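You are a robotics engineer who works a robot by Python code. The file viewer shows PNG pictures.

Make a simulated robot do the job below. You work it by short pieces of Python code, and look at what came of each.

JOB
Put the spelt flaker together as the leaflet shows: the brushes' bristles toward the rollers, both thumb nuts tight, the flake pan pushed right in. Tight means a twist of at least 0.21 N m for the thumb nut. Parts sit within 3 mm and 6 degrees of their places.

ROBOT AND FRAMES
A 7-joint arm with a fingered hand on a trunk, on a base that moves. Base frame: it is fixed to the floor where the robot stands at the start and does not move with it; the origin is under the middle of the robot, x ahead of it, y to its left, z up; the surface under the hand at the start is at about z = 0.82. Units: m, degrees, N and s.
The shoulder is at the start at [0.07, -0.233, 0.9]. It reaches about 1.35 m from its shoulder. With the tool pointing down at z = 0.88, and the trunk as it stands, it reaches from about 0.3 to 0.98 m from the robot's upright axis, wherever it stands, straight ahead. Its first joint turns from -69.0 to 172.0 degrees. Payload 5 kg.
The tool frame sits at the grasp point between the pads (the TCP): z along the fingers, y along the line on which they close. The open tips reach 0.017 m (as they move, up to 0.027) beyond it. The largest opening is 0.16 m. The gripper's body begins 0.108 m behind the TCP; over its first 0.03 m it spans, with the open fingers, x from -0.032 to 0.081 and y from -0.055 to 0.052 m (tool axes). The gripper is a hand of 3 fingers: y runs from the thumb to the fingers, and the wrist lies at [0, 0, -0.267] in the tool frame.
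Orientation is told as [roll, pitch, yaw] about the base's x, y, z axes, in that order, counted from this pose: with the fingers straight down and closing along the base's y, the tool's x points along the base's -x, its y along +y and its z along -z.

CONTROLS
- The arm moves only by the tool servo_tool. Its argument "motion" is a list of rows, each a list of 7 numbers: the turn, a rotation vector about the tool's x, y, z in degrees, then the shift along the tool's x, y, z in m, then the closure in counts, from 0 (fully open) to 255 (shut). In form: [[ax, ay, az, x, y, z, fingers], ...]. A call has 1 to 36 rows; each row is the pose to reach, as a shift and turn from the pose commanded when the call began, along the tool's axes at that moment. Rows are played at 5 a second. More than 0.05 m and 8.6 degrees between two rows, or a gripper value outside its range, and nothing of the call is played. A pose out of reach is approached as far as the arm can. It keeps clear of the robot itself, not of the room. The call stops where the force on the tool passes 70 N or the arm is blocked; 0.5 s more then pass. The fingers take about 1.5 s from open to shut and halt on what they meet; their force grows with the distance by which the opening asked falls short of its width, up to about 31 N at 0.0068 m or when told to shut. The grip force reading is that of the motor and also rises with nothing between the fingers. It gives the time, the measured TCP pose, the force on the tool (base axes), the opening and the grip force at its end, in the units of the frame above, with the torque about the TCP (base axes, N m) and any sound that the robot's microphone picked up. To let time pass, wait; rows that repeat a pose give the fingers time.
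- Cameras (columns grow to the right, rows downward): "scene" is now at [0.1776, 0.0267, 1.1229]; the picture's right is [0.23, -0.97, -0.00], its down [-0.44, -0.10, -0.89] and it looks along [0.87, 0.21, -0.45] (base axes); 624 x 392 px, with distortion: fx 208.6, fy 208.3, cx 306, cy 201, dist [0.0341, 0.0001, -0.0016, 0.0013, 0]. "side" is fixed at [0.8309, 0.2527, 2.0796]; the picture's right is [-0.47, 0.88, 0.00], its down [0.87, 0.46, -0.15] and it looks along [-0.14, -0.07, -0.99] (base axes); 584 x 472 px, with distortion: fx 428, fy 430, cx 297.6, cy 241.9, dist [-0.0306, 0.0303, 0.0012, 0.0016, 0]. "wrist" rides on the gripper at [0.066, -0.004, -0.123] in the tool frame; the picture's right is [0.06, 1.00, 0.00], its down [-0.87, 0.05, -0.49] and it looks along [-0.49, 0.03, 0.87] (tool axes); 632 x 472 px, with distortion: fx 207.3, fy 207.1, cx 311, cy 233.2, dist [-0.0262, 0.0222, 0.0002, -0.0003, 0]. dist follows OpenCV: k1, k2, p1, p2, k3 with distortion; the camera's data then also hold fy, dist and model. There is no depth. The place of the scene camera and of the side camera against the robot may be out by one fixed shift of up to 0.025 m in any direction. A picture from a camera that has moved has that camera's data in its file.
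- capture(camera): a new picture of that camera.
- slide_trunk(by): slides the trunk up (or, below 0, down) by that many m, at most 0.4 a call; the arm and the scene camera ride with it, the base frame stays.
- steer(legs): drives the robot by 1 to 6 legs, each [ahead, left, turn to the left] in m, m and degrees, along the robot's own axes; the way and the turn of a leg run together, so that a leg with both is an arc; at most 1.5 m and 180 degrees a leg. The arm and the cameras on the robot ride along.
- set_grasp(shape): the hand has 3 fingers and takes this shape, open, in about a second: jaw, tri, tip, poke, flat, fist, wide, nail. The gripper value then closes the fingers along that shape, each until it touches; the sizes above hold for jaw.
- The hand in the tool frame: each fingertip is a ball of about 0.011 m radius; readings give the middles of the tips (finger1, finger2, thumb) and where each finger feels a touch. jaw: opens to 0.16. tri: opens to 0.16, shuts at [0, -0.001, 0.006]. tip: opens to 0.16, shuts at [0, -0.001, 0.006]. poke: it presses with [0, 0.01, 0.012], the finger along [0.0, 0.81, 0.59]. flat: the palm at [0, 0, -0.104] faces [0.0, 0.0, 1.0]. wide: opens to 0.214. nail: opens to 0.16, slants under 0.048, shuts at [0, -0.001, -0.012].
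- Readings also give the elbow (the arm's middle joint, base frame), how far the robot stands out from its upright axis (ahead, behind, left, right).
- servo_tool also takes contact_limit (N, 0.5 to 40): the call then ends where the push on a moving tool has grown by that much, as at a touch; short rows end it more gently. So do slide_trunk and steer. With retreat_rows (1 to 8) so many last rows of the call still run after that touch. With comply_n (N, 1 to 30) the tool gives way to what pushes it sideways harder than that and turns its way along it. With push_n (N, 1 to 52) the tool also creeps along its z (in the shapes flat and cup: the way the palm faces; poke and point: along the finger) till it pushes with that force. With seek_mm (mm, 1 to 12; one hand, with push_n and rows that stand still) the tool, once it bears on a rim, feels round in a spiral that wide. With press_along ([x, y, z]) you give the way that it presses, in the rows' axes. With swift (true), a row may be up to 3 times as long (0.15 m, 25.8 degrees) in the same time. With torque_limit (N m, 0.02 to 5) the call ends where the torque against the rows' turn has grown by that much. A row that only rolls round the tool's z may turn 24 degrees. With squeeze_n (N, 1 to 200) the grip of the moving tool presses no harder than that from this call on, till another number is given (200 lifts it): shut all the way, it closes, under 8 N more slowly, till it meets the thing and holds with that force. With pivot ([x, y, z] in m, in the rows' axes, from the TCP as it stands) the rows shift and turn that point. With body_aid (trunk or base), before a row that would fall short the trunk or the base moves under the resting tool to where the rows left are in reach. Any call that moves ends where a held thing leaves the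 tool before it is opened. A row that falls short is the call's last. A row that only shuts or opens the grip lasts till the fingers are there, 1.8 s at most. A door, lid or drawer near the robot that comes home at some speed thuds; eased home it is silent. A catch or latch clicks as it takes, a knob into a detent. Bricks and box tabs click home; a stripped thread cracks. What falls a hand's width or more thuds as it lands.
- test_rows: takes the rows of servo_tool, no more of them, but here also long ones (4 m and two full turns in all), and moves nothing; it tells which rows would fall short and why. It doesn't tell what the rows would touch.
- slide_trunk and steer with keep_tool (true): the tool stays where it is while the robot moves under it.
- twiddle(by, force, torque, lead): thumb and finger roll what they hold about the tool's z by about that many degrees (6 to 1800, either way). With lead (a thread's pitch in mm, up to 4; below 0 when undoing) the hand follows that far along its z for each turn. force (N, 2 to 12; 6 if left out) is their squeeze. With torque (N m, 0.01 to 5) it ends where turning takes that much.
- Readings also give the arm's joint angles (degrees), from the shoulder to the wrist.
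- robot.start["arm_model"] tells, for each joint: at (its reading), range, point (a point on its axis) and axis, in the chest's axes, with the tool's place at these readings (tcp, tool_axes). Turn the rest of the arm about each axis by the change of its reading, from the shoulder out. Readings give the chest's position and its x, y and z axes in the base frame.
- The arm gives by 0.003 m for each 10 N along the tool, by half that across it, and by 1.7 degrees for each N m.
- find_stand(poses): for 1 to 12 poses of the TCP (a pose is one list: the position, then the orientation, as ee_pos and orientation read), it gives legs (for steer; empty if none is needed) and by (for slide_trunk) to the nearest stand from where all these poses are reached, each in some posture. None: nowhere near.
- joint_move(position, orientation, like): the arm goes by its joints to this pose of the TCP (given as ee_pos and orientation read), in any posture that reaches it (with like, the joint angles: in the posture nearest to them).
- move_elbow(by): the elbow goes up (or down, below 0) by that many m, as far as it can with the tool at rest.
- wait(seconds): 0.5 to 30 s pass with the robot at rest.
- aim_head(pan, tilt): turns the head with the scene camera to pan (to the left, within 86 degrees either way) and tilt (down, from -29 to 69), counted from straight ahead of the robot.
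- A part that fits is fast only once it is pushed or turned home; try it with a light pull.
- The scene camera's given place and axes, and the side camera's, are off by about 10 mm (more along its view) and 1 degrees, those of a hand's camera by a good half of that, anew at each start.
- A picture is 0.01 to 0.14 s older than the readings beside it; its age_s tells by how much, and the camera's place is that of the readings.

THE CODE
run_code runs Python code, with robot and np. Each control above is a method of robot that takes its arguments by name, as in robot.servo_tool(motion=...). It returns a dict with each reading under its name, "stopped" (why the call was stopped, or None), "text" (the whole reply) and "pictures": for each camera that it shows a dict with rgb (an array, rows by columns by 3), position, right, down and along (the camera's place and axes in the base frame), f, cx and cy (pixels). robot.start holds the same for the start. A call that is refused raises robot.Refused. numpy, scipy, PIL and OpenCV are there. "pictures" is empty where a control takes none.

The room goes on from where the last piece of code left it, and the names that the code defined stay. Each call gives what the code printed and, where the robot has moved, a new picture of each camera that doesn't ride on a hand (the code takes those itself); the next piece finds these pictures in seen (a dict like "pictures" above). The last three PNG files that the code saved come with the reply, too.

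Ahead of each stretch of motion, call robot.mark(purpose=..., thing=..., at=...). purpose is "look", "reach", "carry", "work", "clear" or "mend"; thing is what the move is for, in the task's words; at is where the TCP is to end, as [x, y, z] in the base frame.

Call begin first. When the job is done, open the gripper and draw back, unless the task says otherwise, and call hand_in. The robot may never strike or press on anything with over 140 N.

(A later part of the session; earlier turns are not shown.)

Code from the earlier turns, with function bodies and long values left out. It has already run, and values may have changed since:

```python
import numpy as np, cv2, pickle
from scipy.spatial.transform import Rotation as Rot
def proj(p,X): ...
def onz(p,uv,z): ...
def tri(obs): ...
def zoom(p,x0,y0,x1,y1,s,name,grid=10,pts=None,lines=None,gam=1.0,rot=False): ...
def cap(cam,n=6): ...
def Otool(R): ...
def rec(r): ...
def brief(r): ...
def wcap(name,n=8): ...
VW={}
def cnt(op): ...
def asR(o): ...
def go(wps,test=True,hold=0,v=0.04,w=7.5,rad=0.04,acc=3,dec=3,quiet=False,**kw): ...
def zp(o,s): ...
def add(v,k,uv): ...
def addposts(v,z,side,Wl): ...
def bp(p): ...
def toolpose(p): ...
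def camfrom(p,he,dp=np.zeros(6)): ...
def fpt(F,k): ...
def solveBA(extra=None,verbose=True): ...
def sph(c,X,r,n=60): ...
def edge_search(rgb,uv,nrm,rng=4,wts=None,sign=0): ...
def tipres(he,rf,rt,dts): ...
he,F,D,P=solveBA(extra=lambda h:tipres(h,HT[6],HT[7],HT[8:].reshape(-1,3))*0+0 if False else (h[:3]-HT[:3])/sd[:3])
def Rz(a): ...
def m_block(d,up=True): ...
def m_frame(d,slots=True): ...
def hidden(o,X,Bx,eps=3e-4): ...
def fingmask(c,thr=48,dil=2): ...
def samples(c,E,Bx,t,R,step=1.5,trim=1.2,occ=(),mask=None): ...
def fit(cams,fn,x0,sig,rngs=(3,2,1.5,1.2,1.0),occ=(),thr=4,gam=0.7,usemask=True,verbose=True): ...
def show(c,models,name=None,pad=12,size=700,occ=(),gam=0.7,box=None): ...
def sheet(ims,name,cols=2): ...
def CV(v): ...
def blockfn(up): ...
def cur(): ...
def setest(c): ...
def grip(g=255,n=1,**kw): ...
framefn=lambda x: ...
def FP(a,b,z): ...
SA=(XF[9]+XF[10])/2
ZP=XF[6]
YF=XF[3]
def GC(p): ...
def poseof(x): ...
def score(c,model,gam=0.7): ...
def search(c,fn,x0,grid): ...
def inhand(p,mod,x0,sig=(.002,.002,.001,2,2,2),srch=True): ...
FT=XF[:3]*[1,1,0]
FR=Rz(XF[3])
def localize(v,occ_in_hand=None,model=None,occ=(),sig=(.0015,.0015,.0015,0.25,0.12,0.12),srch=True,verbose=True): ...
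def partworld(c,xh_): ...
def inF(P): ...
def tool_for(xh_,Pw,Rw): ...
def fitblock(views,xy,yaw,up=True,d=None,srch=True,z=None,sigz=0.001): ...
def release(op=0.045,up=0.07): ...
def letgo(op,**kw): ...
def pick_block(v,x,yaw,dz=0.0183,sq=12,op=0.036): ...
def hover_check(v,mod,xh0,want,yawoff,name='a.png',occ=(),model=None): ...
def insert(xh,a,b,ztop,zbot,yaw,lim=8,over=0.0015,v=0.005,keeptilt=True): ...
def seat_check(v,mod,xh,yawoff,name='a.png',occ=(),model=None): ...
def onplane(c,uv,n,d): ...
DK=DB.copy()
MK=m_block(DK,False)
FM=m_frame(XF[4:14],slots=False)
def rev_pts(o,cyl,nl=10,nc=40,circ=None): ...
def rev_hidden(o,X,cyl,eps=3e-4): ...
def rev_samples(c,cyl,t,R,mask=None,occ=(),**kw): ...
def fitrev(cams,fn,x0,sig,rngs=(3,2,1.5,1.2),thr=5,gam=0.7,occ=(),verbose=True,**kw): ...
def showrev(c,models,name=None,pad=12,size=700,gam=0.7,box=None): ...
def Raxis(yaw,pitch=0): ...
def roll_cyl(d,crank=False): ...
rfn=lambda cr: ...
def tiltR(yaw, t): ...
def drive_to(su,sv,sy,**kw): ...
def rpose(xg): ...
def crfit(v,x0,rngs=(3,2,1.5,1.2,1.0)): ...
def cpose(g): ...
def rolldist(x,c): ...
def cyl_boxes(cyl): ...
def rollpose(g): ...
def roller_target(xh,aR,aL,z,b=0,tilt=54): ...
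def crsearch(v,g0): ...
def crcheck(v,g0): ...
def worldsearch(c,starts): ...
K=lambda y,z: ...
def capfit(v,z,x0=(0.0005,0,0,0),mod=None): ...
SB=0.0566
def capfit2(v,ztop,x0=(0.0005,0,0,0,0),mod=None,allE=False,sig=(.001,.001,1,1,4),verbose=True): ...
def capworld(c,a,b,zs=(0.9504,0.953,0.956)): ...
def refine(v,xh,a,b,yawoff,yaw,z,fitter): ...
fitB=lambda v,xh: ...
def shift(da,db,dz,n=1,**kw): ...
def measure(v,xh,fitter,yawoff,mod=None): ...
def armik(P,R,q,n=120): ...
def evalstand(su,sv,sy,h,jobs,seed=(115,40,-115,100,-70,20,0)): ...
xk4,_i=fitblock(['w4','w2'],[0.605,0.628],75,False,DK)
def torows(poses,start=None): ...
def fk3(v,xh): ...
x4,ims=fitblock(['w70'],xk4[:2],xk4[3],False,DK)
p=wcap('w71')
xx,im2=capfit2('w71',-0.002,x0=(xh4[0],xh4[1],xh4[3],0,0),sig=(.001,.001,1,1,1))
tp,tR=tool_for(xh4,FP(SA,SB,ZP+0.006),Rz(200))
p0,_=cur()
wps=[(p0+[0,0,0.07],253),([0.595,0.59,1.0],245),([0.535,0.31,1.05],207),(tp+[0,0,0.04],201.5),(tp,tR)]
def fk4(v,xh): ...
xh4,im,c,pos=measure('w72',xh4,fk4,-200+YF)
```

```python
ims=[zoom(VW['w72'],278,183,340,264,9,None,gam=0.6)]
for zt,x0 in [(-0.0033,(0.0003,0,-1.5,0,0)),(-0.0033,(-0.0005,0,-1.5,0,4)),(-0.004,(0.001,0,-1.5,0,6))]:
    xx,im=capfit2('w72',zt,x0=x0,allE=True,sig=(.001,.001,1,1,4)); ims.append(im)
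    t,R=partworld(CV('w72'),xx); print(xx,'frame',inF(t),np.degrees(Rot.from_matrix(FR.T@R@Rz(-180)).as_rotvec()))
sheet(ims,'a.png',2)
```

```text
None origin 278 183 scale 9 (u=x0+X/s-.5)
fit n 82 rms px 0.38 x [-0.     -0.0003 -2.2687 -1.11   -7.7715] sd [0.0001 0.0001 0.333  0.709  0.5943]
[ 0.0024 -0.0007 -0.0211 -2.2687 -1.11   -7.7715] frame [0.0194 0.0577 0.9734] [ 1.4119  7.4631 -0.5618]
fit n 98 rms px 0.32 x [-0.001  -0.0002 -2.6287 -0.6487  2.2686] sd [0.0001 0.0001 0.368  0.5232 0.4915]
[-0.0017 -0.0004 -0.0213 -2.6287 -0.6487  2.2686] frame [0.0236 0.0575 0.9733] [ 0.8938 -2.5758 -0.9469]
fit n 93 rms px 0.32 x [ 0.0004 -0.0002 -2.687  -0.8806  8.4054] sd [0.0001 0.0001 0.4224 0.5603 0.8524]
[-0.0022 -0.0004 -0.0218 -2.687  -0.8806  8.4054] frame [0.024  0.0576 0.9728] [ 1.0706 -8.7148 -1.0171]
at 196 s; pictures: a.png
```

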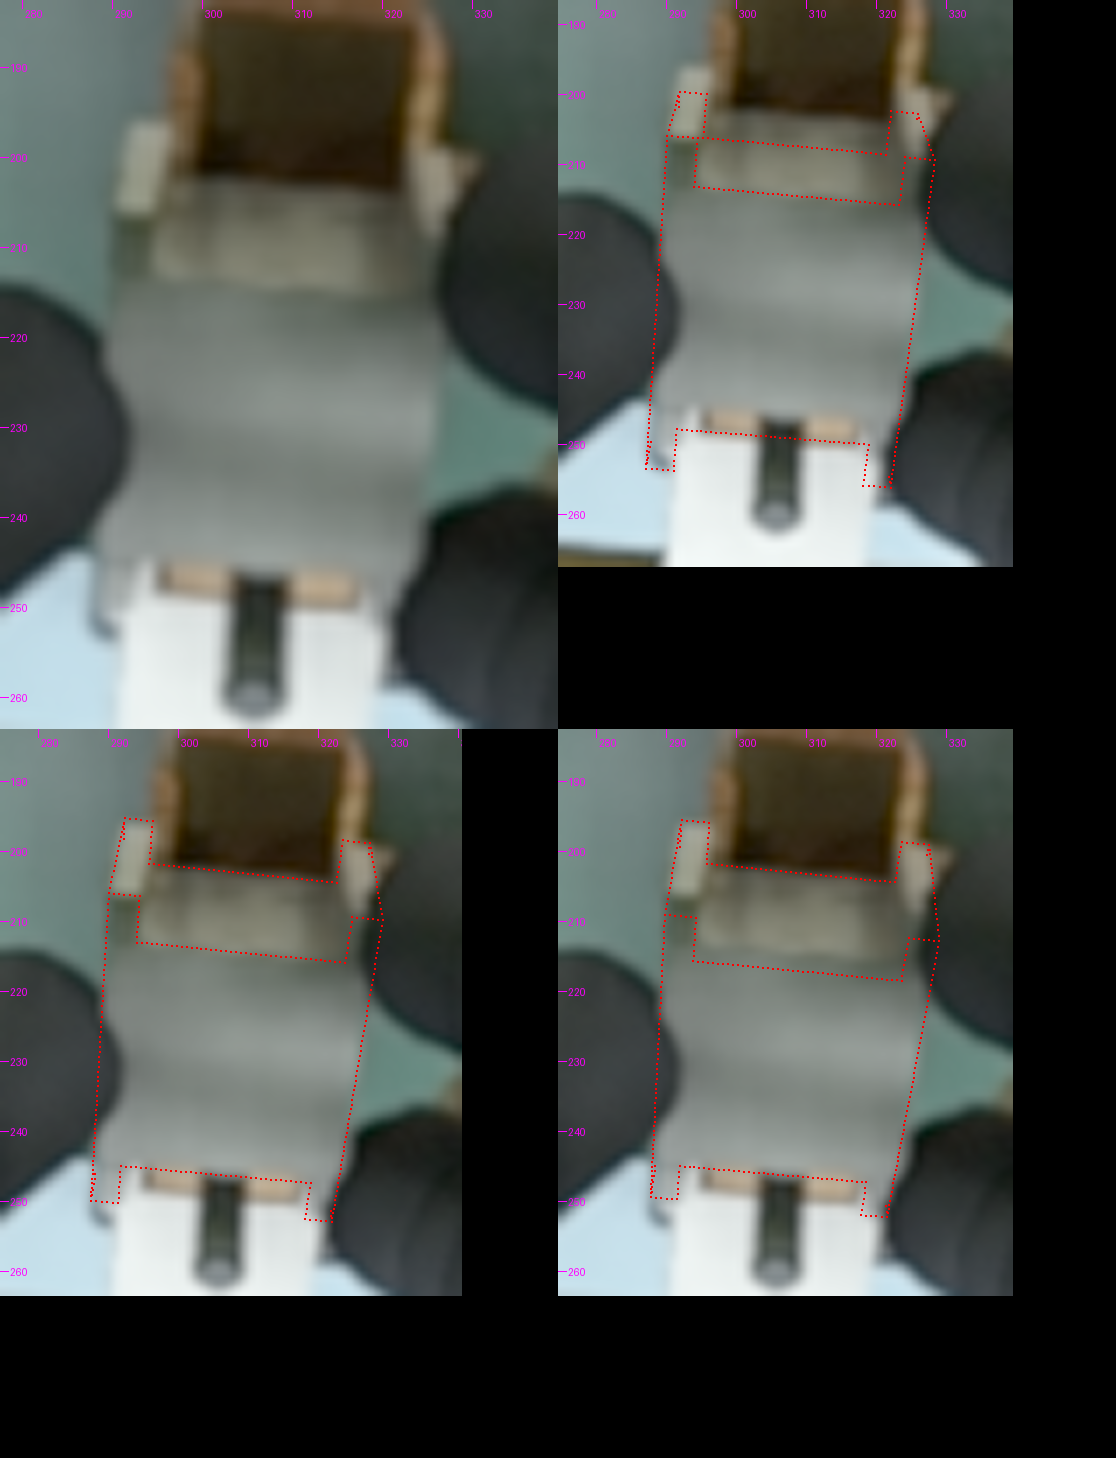

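```python
setest(CV('w72')); _,Rc=cur(); d=Rc.T@(FR@np.array([-0.0026,-0.0011,-0.0008]))
r=rec(robot.servo_tool(motion=[[0,0,-0.3,*(d/2),255],[0,0,-0.6,*d,255]])); brief(r)
xh4,im,c,pos=measure('w73',xh4,fk4,-200+YF); print(D['w73'])
sheet([im,show(c,[(*FM,FT,FR)],size=800)],'a.png')
```

```text
t 196.6 pos [0.5147, 0.2403, 0.9943] ori [-0.3, 0.3, -157.8] F [0.3, 1.0, -0.4] M [-0.01, -0.02, 0.02] open 0.02 grip 10.0 stop: None
fit n 49 rms px 0.36 x [-0.0009 -0.0001 -2.3499 -0.9551  1.3382] sd [0.0001 0.0001 0.4422 0.9222 0.8336]
part in frame [0.02   0.0561 0.972 ] [ 1.5432 -1.7555 -0.1905]
[ 0.0011  0.001  -0.0005  0.0058 -0.0012 -0.0008]
at 197 s; pictures: scene, side, a.png
```

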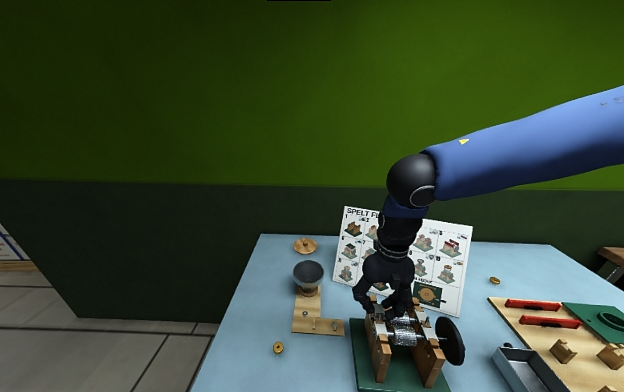

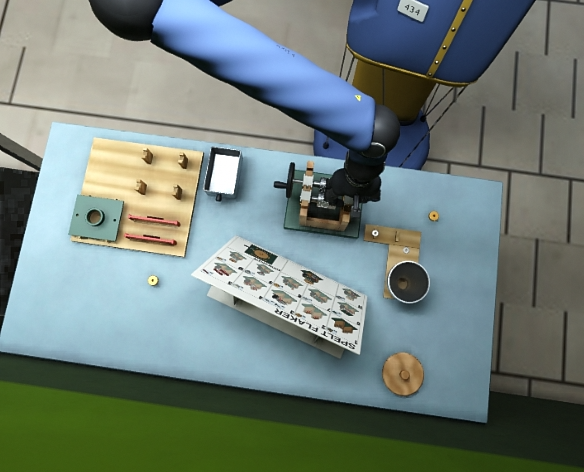

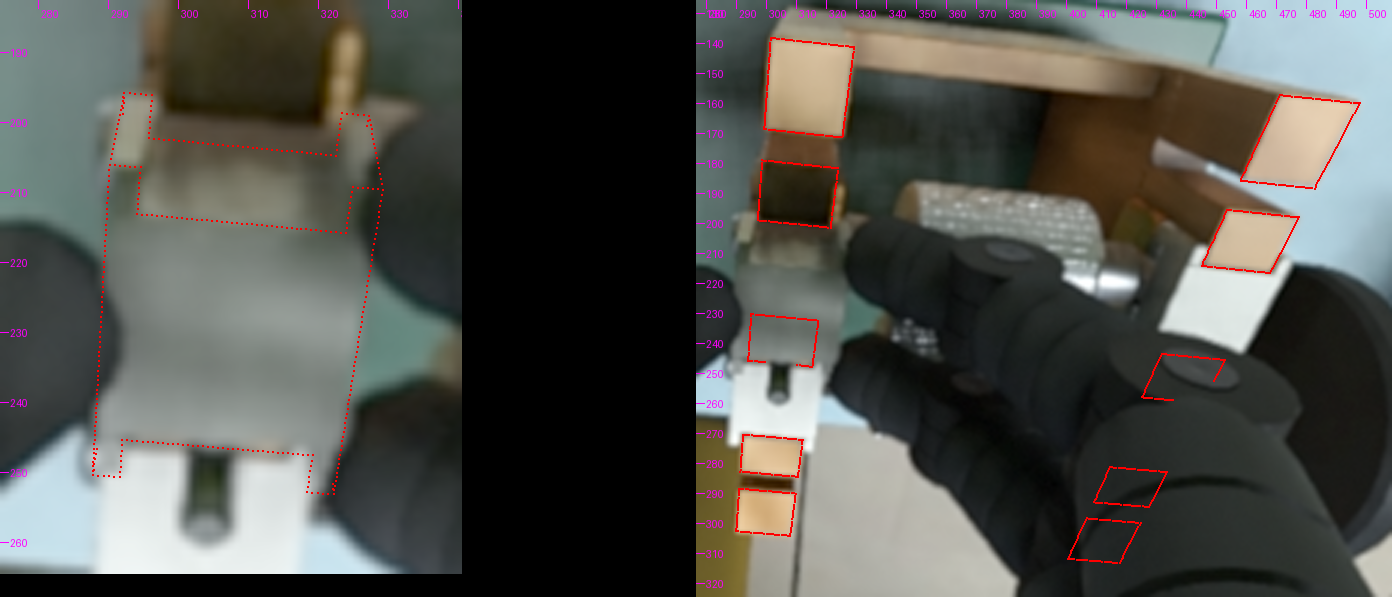

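```python
_,Rc=cur()
rows=[[0,0,0,*(Rc.T@(FR@np.array([0.0005,0.0001,-dz]))),255] for dz in [0.0008,0.002,0.0035,0.005,0.0075,0.0105,0.0135]]
r=rec(robot.servo_tool(motion=[[float(q) for q in w] for w in rows],contact_limit=2.5)); brief(r); print(FR.T@r['ft_force'])
xh4,im,c,pos=measure('w74',xh4,fk4,-200+YF)
sheet([im,show(c,[(*FM,FT,FR)],size=800)],'a.png')
```

```text
t 197.7 pos [0.5141, 0.2427, 0.9927] ori [-0.2, 0.2, -157.8] F [-0.5, 0.3, 1.5] M [0.01, -0.01, 0.0] open 0.0201 grip 10.4 stop: stopped in row 3: the force on the tool changed by as much as was asked; the commanded pose now lies on the row's line, as far along as the tool got
[-0.3673  0.4529  1.5   ]
fit n 45 rms px 0.37 x [-0.001  -0.0002 -1.8999 -1.3281  0.0453] sd [0.0001 0.0001 0.4955 1.0578 0.9641]
part in frame [0.0202 0.0574 0.9715] [ 1.8044 -0.3996  0.3342]
at 198 s; pictures: scene, side, a.png
```

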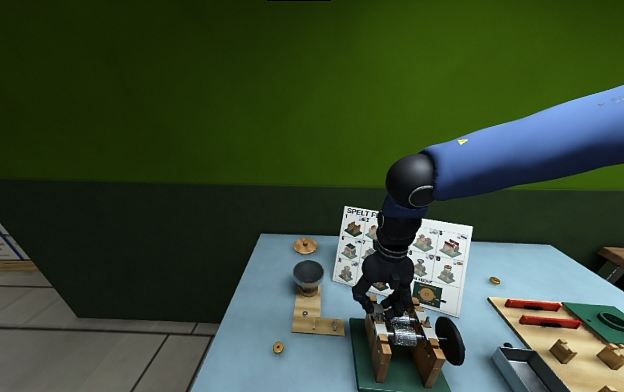

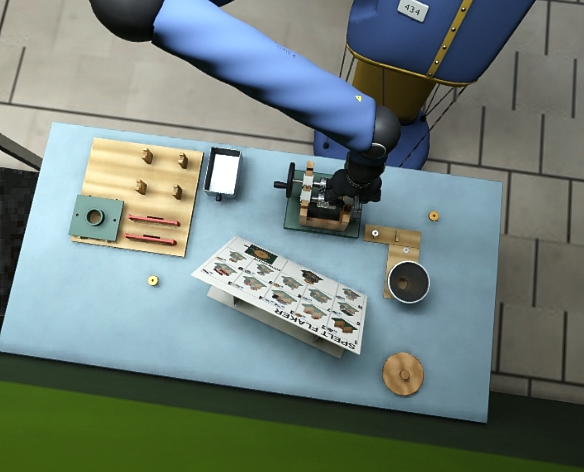

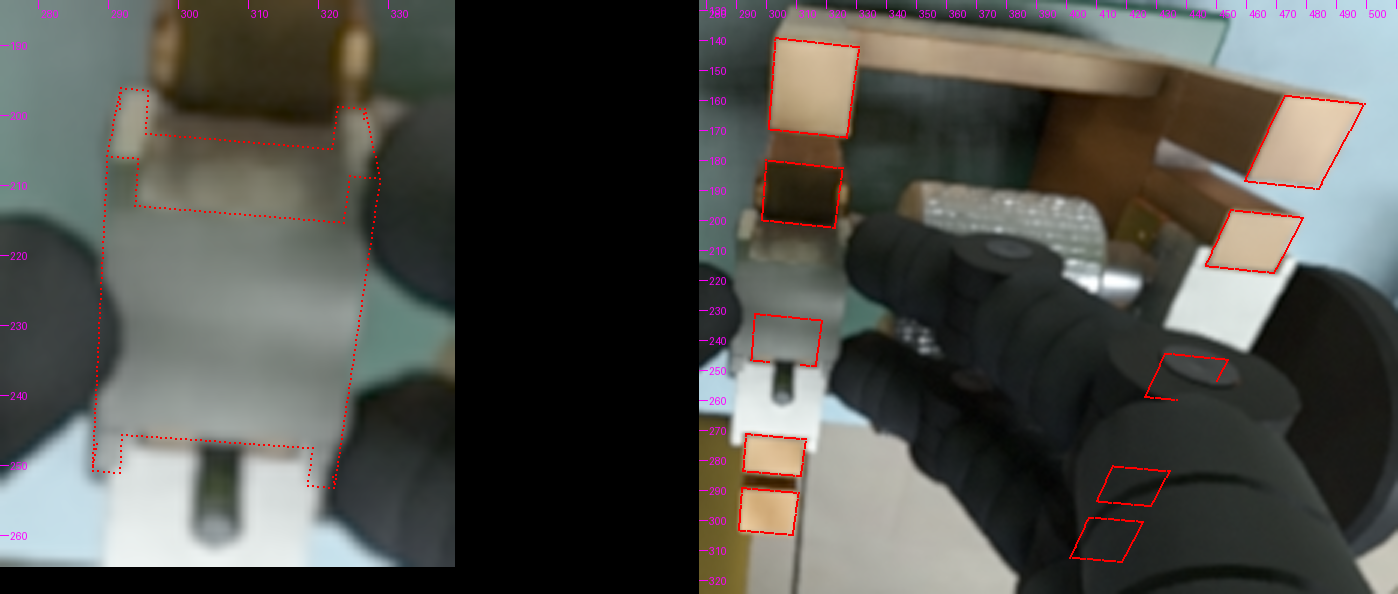

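```python
_,Rc=cur()
steps=[(0.0006,-0.0005,0.0003),(0.0012,-0.0011,0.0003),(0.0012,-0.0011,0.0),(0.0012,-0.0011,-0.0012),(0.0012,-0.0011,-0.003),(0.0012,-0.0011,-0.0055),(0.0012,-0.0011,-0.008),(0.0012,-0.0011,-0.0105)]
rows=[[0,0,0,*(Rc.T@(FR@np.array(s))),255] for s in steps]
r=rec(robot.servo_tool(motion=[[float(q) for q in w] for w in rows],contact_limit=3)); brief(r); print(FR.T@r['ft_force'])
xh4,im,c,pos=measure('w75',xh4,fk4,-200+YF)
sheet([im,show(c,[(*FM,FT,FR)],size=800)],'a.png')
```

```text
t 199.9 pos [0.5165, 0.2414, 0.9874] ori [-0.3, 0.2, -157.8] F [-1.8, -0.7, 1.1] M [0.01, 0.06, 0.0] open 0.02 grip 9.7 stop: stopped in row 8: the force on the tool changed by as much as was asked; the commanded pose now lies on the row's line, as far along as the tool got
[-1.9309 -0.0423  1.1   ]
fit n 57 rms px 0.28 x [-0.0011 -0.0002 -1.4459 -0.9822 -1.3045] sd [0.0001 0.0001 0.4698 0.9269 0.7091]
part in frame [0.0223 0.0563 0.9657] [1.243  1.1411 0.753 ]
at 200 s; pictures: scene, side, a.png
```

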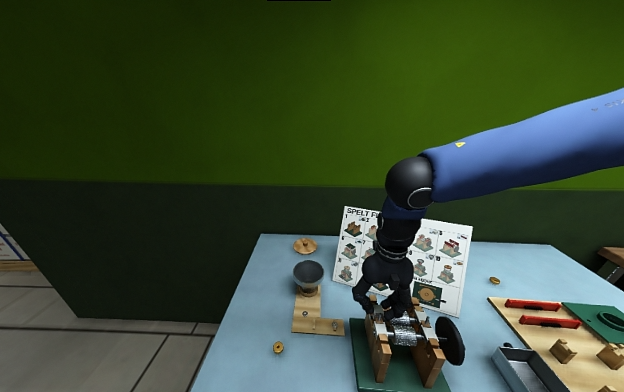

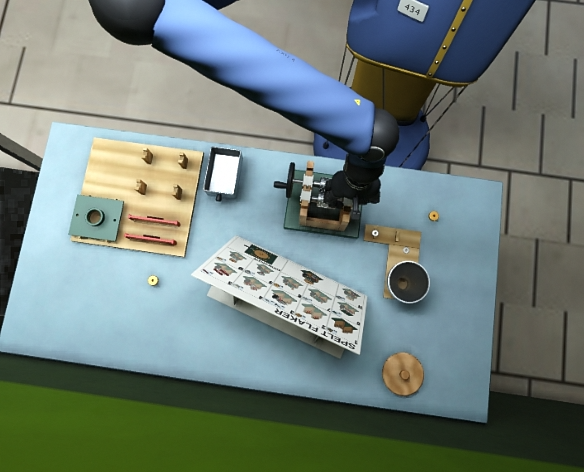

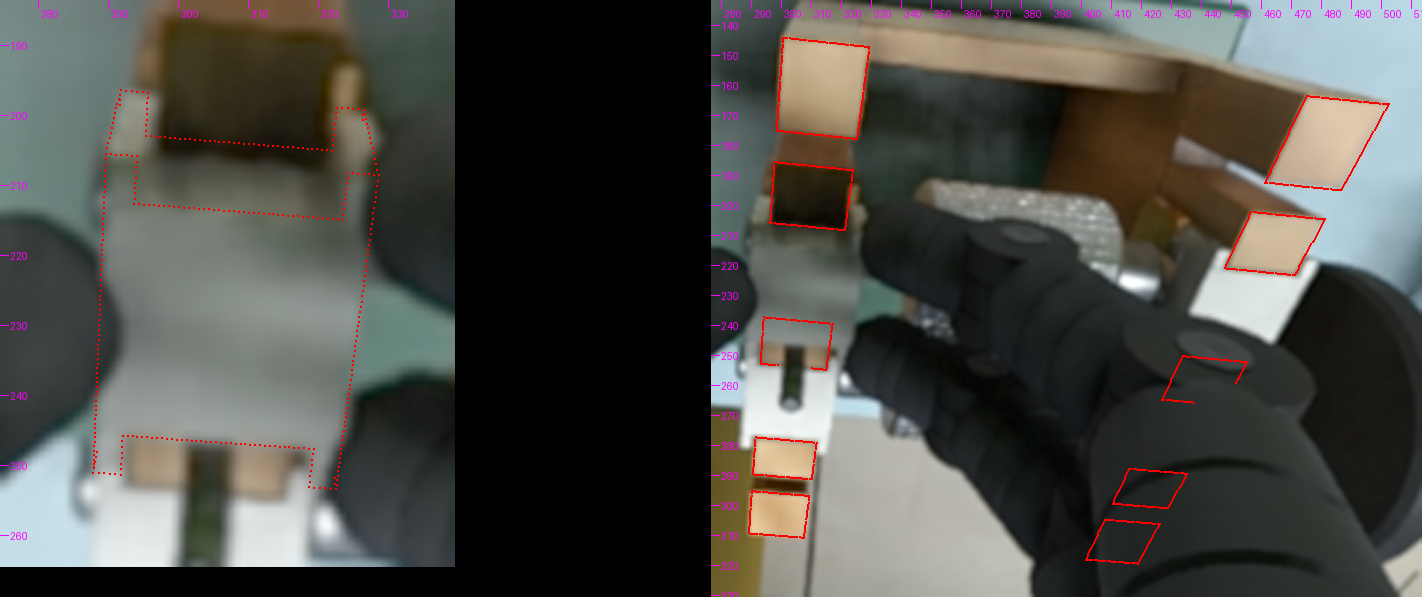

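```python
_,Rc=cur()
steps=[(-0.0006,0,-0.001),(-0.0007,0,-0.003),(-0.0007,0,-0.0055),(-0.0007,0,-0.0075)]
rows=[[0,0,0,*(Rc.T@(FR@np.array(s))),255] for s in steps]
r=rec(robot.servo_tool(motion=[[float(q) for q in w] for w in rows],contact_limit=4)); brief(r); print(FR.T@r['ft_force'])
if r['ee_pos'][2]<0.984:
    r=letgo(0.028)
    p=wcap('w76'); c,oc=localize('w76',verbose=False)
    x,m=capworld(c,SA,SB); show(c,[m,(*FM,FT,FR)],'a.png',box=(270,170,350,290),size=800)
```

```text
t 201.8 pos [0.5159, 0.2405, 0.9791] ori [-0.3, 0.3, -157.8] F [3.1, 1.1, 0.0] M [0.05, -0.02, -0.05] open 0.02 grip 10.0 stop: None
[ 3.2893 -0.0264  0.    ]
t 202.8 pos [0.5156, 0.2404, 0.9792] ori [-0.3, 0.2, -157.8] F [-0.5, 0.4, 1.3] M [0.04, -0.02, 0.0] open 0.0261 grip 0.2 stop: None
cap at [0.0201 0.0569 0.9491 0.3503] top - post top -0.0013
at 203 s; pictures: scene, side, a.png
```

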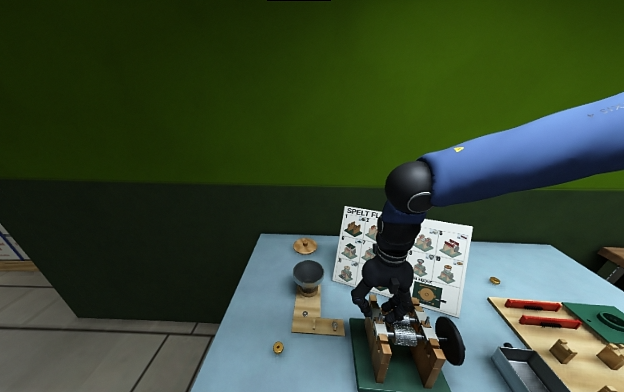

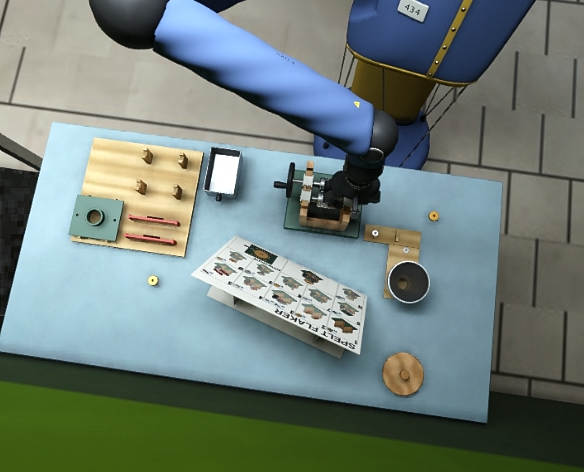

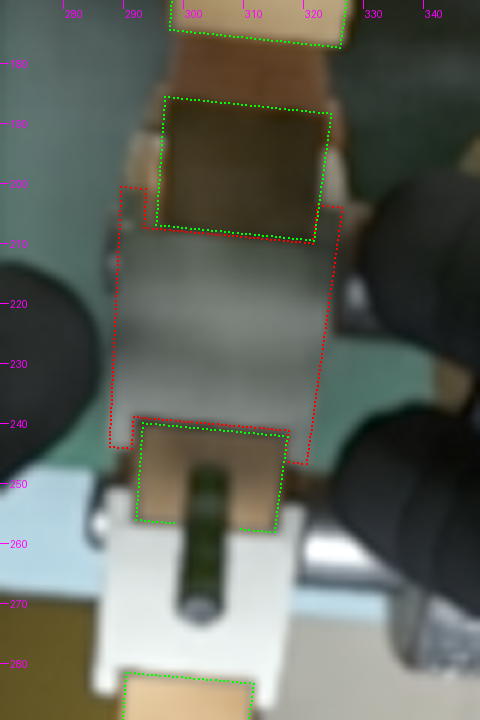

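```python
ims=[]
for v in VW:
    c=CV(v); Pq=np.array([0.825,-0.228,0.85]); d=Pq-c['position']; uv=proj(c,Pq)[0]
    if d@c['along']>0 and 20<uv[0]<612 and 20<uv[1]<452 and np.linalg.norm(d)<0.42: print(v,np.round(uv),round(np.linalg.norm(d),3),np.round(c['position'],3))
def vz(v,P,rad,size=640,gam=0.7):
    c=CV(v) if isinstance(v,str) else v; uv=proj(c,P)[0]; d=np.linalg.norm(np.array(P)-c['position']); rp=rad/d*c['f']*1.2
    import io,contextlib
    with contextlib.redirect_stdout(io.StringIO()): im=zoom(c,uv[0]-rp,uv[1]-rp,uv[0]+rp,uv[1]+rp,max(1,int(size/(2*rp))),None,gam=gam,grid=10 if rp<60 else 20)
    return im
sheet([vz(v,[0.825,-0.228,0.85],0.11,700) for v in ['w21','w22','w27','w0']],'a.png',2)
sc=cap('scene',8); sheet([zoom(sc,490,285,600,345,10,None,gam=0.7)],'b.png')
```

```text
w21 [275.  87.] 0.274 [ 0.783 -0.206  1.12 ]
w27 [199. 176.] 0.252 [ 0.737 -0.326  1.066]
w28 [168. 193.] 0.209 [ 0.737 -0.326  1.012]
w29 [188. 183.] 0.233 [ 0.737 -0.327  1.042]
w33 [254. 156.] 0.386 [ 0.518 -0.41   0.995]
w34 [244. 161.] 0.341 [ 0.553 -0.398  0.964]
w35 [250. 162.] 0.342 [ 0.555 -0.398  0.973]
w36 [266. 161.] 0.354 [ 0.553 -0.399  0.998]
w37 [266. 161.] 0.354 [ 0.553 -0.399  0.998]
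w38 [266. 161.] 0.354 [ 0.553 -0.399  0.998]
w42 [319. 350.] 0.311 [ 0.667 -0.01   1.006]
w43 [316. 395.] 0.289 [ 0.675 -0.007  0.96 ]
w44 [314. 392.] 0.29 [ 0.676 -0.006  0.963]
None origin 490 285 scale 10 (u=x0+X/s-.5)
at 203 s; pictures: a.png, b.png
```

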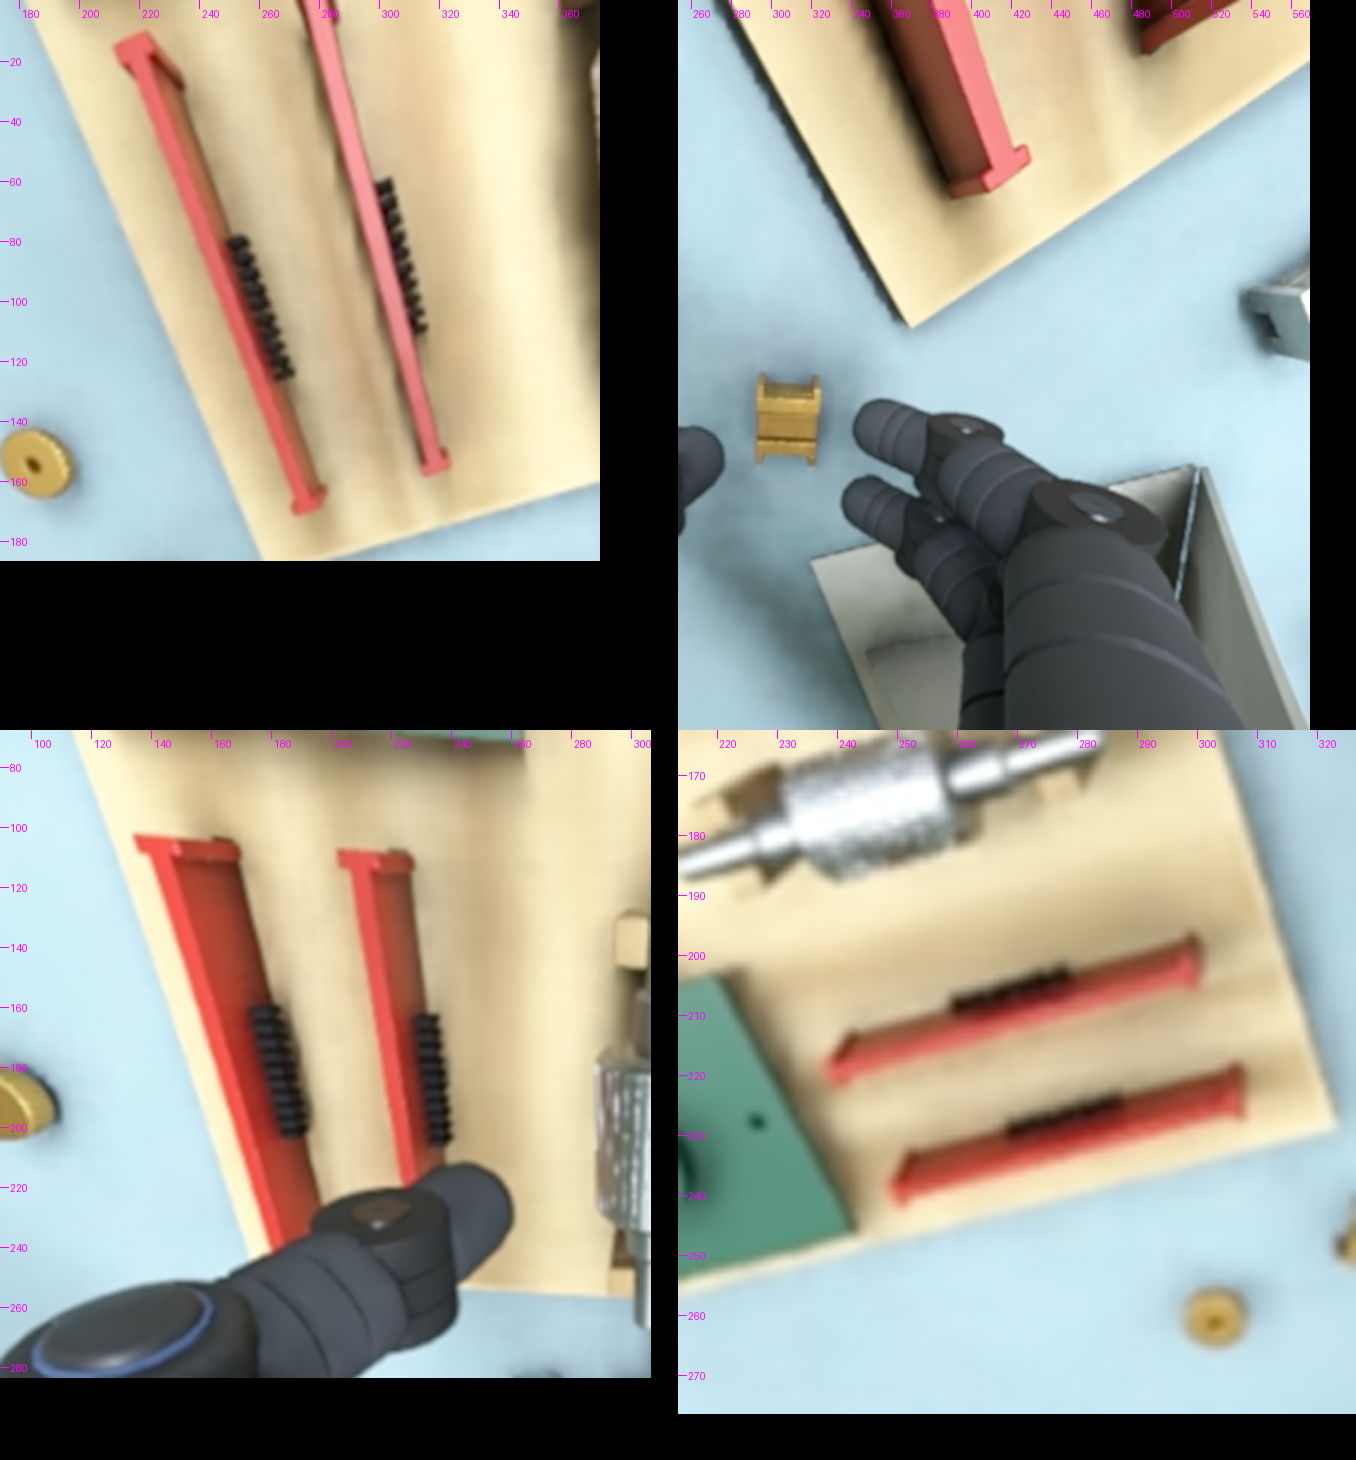

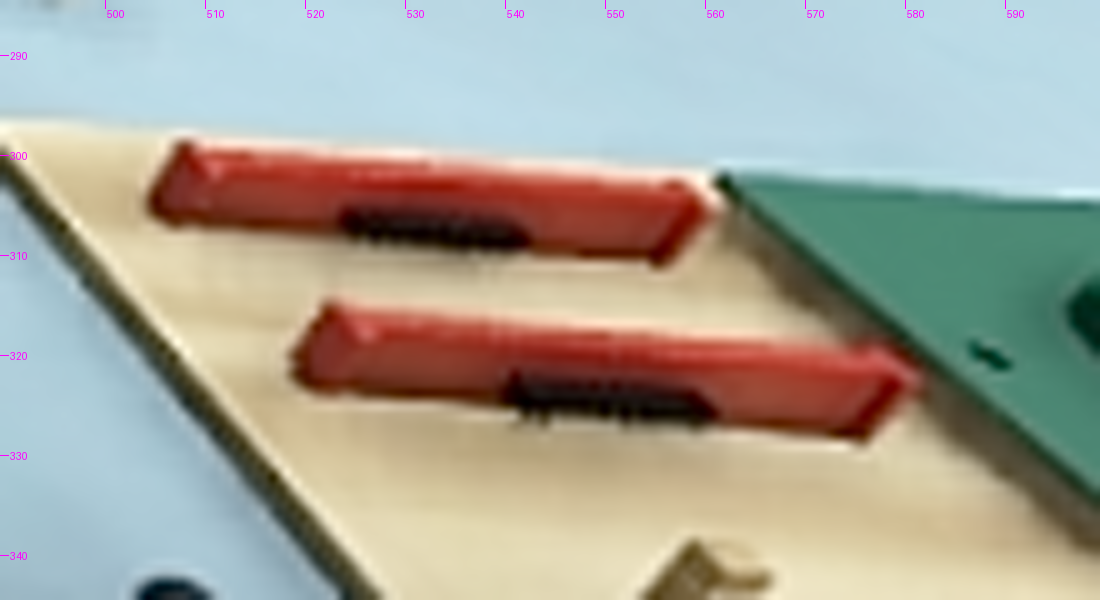

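```python
def m_brush(d,bris=True):
    L,tt,tw,th,H=d[:5]
    out=[(-L-tt,-tw),(-L,-tw),(-L,-th),(L,-th),(L,-tw),(L+tt,-tw),(L+tt,tw),(L,tw),(L,th),(-L,th),(-L,tw),(-L-tt,tw)]
    E=[]
    for i in range(12):
        a,b=out[i],out[(i+1)%12]
        E.append([[*a,H],[*b,H]]); E.append([[*a,0],[*b,0]])
        if abs(a[1])>th+1e-6: E.append([[*a,0],[*a,H]])
    Bx=[([-L,-th,0],[L,th,H]),([-L-tt,-tw,0],[-L,tw,H]),([L,-tw,0],[L+tt,tw,H])]
    if bris: Bx.append(([-0.025,th,0.002],[0.025,th+0.012,0.018]))
    return np.array(E,float),np.array(Bx,float)
# corners by hand
c21,c27=CV('w21'),CV('w27')
print(tri([(c21,(211.5,15.5)),(c27,(134,103))]), tri([(c21,(222.5,10.5)),(c27,(147,104))]))
for uv in [(211.5,15.5),(222.5,10.5),(272,171),(281,168),(315,158),(323,155)]: print(uv,onz(c21,uv,0.857))
for uv in [(134,103),(147,104),(202,108),(214,108.5)]: print(uv,onz(c27,uv,0.857))
sheet([vz(v,[0.825,-0.228,0.85],0.11,700) for v in ['w28','w34','w42','w43']],'a.png',2)
```

```text
(array([ 0.8776, -0.2749,  0.8632]), [array([-0.2, -0.2]), array([0.3, 0.2])]) (array([ 0.8672, -0.2786,  0.8639]), [array([-0.4, -0.4]), array([0.5, 0.4])])
(211.5, 15.5) [[ 0.8797 -0.2764  0.857 ]]
(222.5, 10.5) [[ 0.8692 -0.2804  0.857 ]]
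(272, 171) [[ 0.8289 -0.1403  0.857 ]]
(281, 168) [[ 0.8176 -0.1447  0.857 ]]
(315, 158) [[ 0.7763 -0.1594  0.857 ]]
(323, 155) [[ 0.7669 -0.1635  0.857 ]]
(134, 103) [[ 0.8821 -0.2734  0.857 ]]
(147, 104) [[ 0.8721 -0.2771  0.857 ]]
(202, 108) [[ 0.8284 -0.2932  0.857 ]]
(214, 108.5) [[ 0.8187 -0.2969  0.857 ]]
at 203 s; pictures: a.png
```

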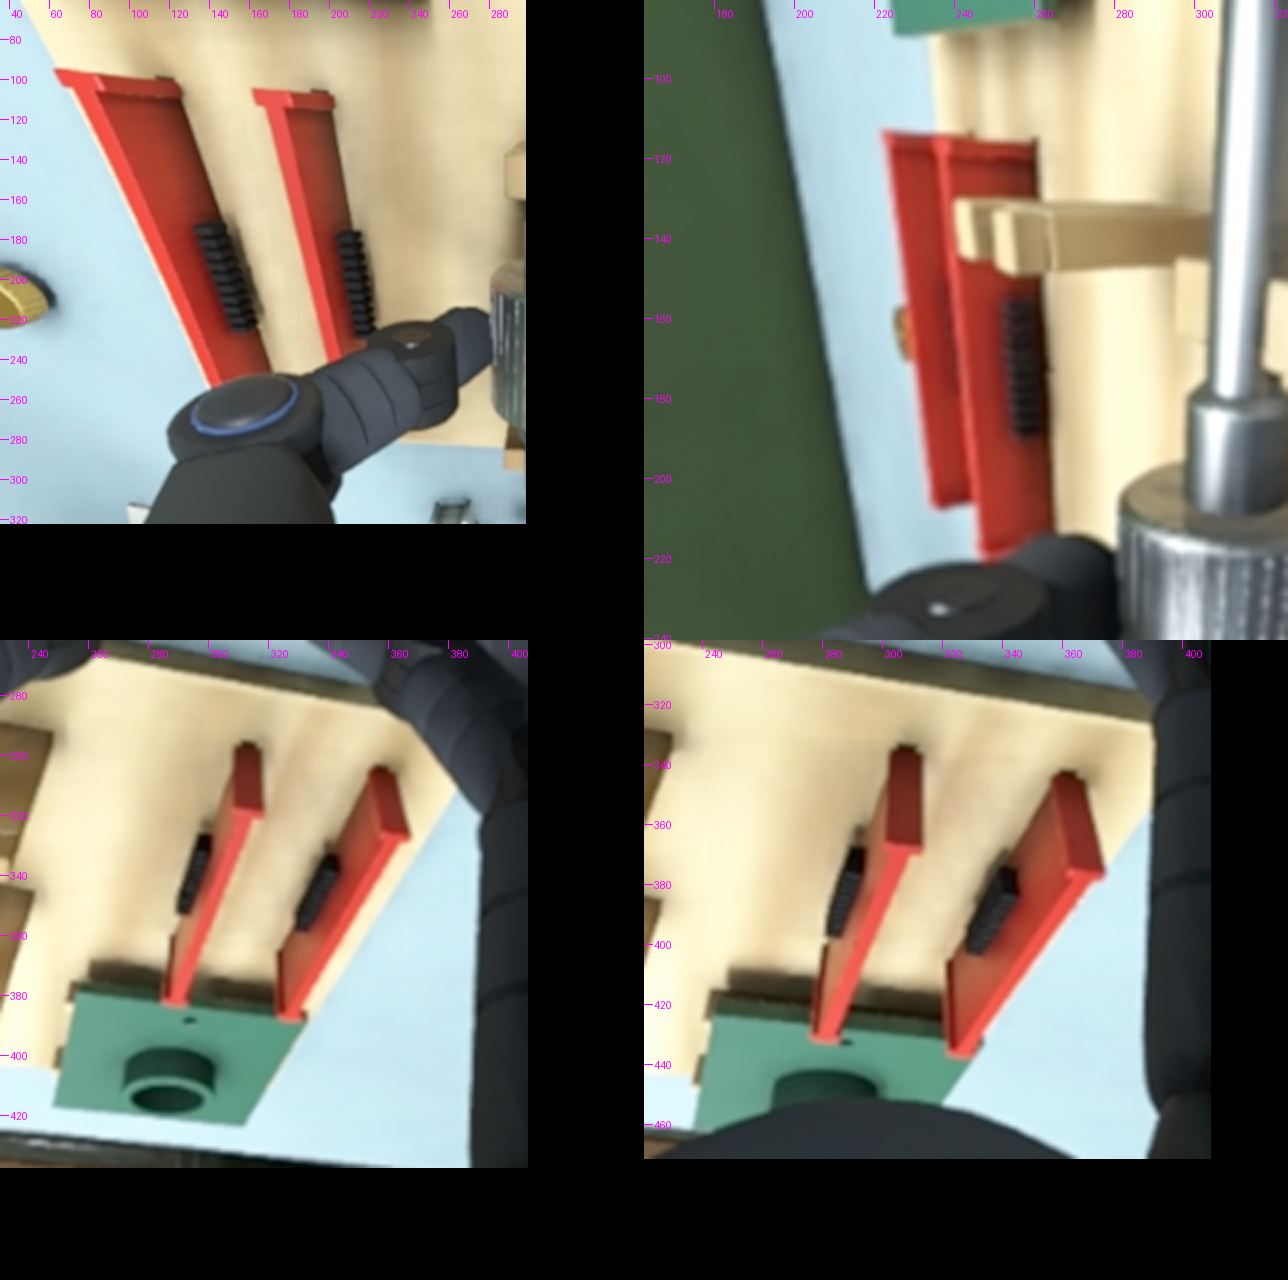

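```python
vs=['w21','w27','w28','w42','w43']; cs=[CV(v) for v in vs]
def brfn(x): return (*m_brush(x[4:9]),x[:3],Rz(x[3]))
res={}
for nm,xy in (('far',(0.8485,-0.2105)),('near',(0.7965,-0.2285))):
    x0=np.r_[xy,0.824,110,0.066,0.005,0.0055,0.003,0.039]
    x0=search(cs[0],brfn,x0,[(0,np.arange(-4,4.1,1)*1e-3),(1,np.arange(-4,4.1,1)*1e-3)])
    x=fit(cs,brfn,x0,[.003,.003,.002,2,.003,.002,.002,.001,.003],rngs=(3,2,1.5,1.2,1.0)); res[nm]=x
sheet([show(c,[brfn(res['far']),brfn(res['near'])],size=760) for c in cs[:1]+cs[2:]],'a.png',2)
```

```text
fit n 1331 rms px 0.37 x [  0.8475  -0.2103   0.8285 110.092    0.0663   0.0047   0.0055   0.0029   0.0359] sd [0.0001 0.0001 0.0002 0.0263 0.0001 0.0001 0.0001 0.     0.0002]
fit n 1145 rms px 0.44 x [  0.7957  -0.2292   0.8336 109.9159   0.0666   0.0046   0.0054   0.003    0.0308] sd [0.0001 0.0001 0.0002 0.03   0.0001 0.0001 0.0001 0.     0.0001]
at 203 s; pictures: a.png
```

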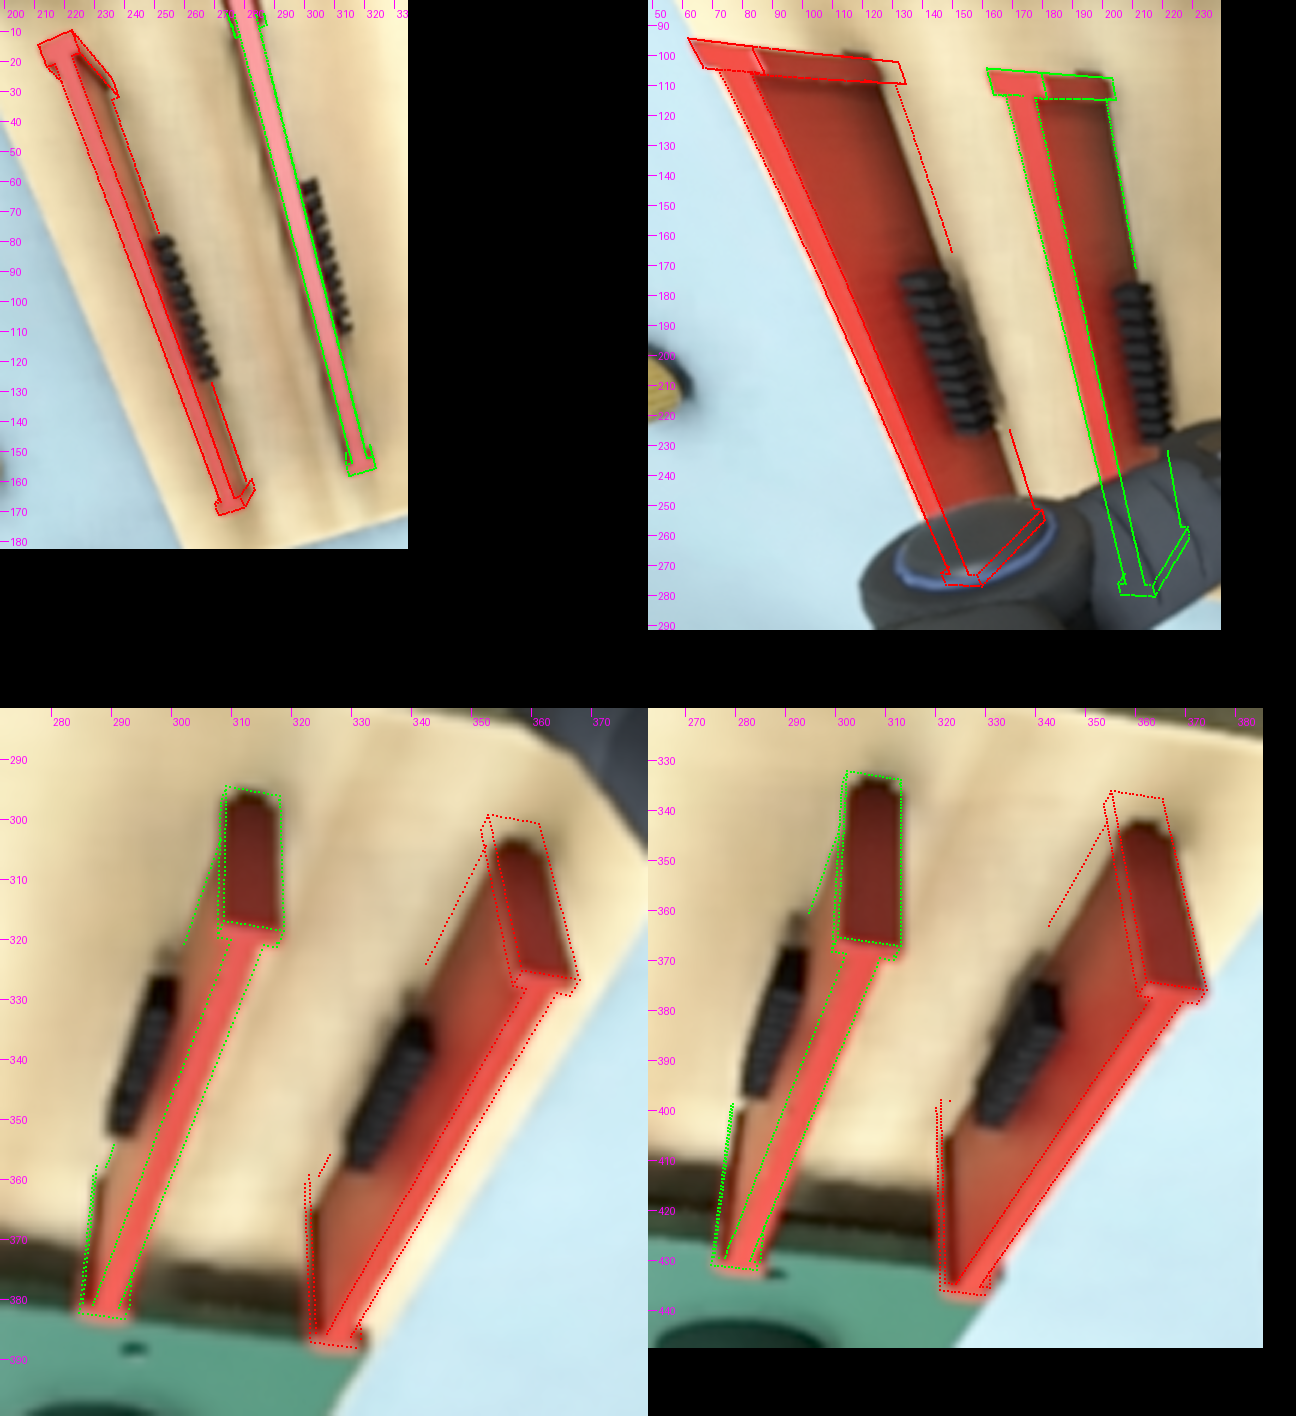

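```python
DBR=np.array([0.0665,0.0046,0.0054,0.003,0.029]); MBR=m_brush(DBR)
xb1=np.array([0.7957,-0.2292,0.8354,110.]); xb2=np.array([0.8475,-0.2103,0.8354,110.])
p0,_=cur()
robot.mark(purpose='reach',thing='first brush',at=[0.7957,-0.2292,0.865])
wps=[(p0+[0,0,0.03],202),(p0+[0,-0.005,0.08],198),([0.60,-0.03,1.04],150),([0.77,-0.21,0.96],114),([0.7957,-0.2292,0.925],110),([0.7957,-0.2292,0.892],110,cnt(0.022))]
r=go(wps,v=0.04,w=7.5,rad=0.05,dec=5)
if r:
    p=wcap('w77'); c=CV('w77')
    fnb=lambda x:(*MBR,x[:3],Rz(x[3]))
    x0=search(c,fnb,xb1,[(0,np.arange(-4,4.1,1)*1e-3),(1,np.arange(-4,4.1,1)*1e-3)])
    xb=fit([c],fnb,x0,[.003,.003,.002,2],rngs=(2,1.5,1.2,1.0))
    sheet([show(c,[fnb(xb)],size=900)],'a.png'); zoom(p,0,0,632,472,2,'b.png',grid=50,gam=0.7)
```

```text
t 207.6 pos [0.7953, -0.2295, 0.8954] ori [0.1, 0.2, 110.2] F [0.2, 0.2, -0.7] M [0.01, -0.02, 0.03] open 0.0228 grip 0.0 stop: None
    fingertips: [[0.0146, 0.0216, 0.0061], [-0.0149, 0.0214, 0.0057], [0.0, -0.0226, 0.0047]]
    joint angles: [116.7, 59.2, -132.3, 93.1, -70.7, 11.7, -68.4]
    joints allow a turn about the tool's z of: [240.0, -100.0]
fit n 296 rms px 0.27 x [  0.7963  -0.2298   0.8376 109.9479] sd [0.     0.0001 0.0003 0.0365]
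b.png origin 0 0 scale 2 (u=x0+X/s-.5)
at 208 s; pictures: scene, side, a.png, b.png
```

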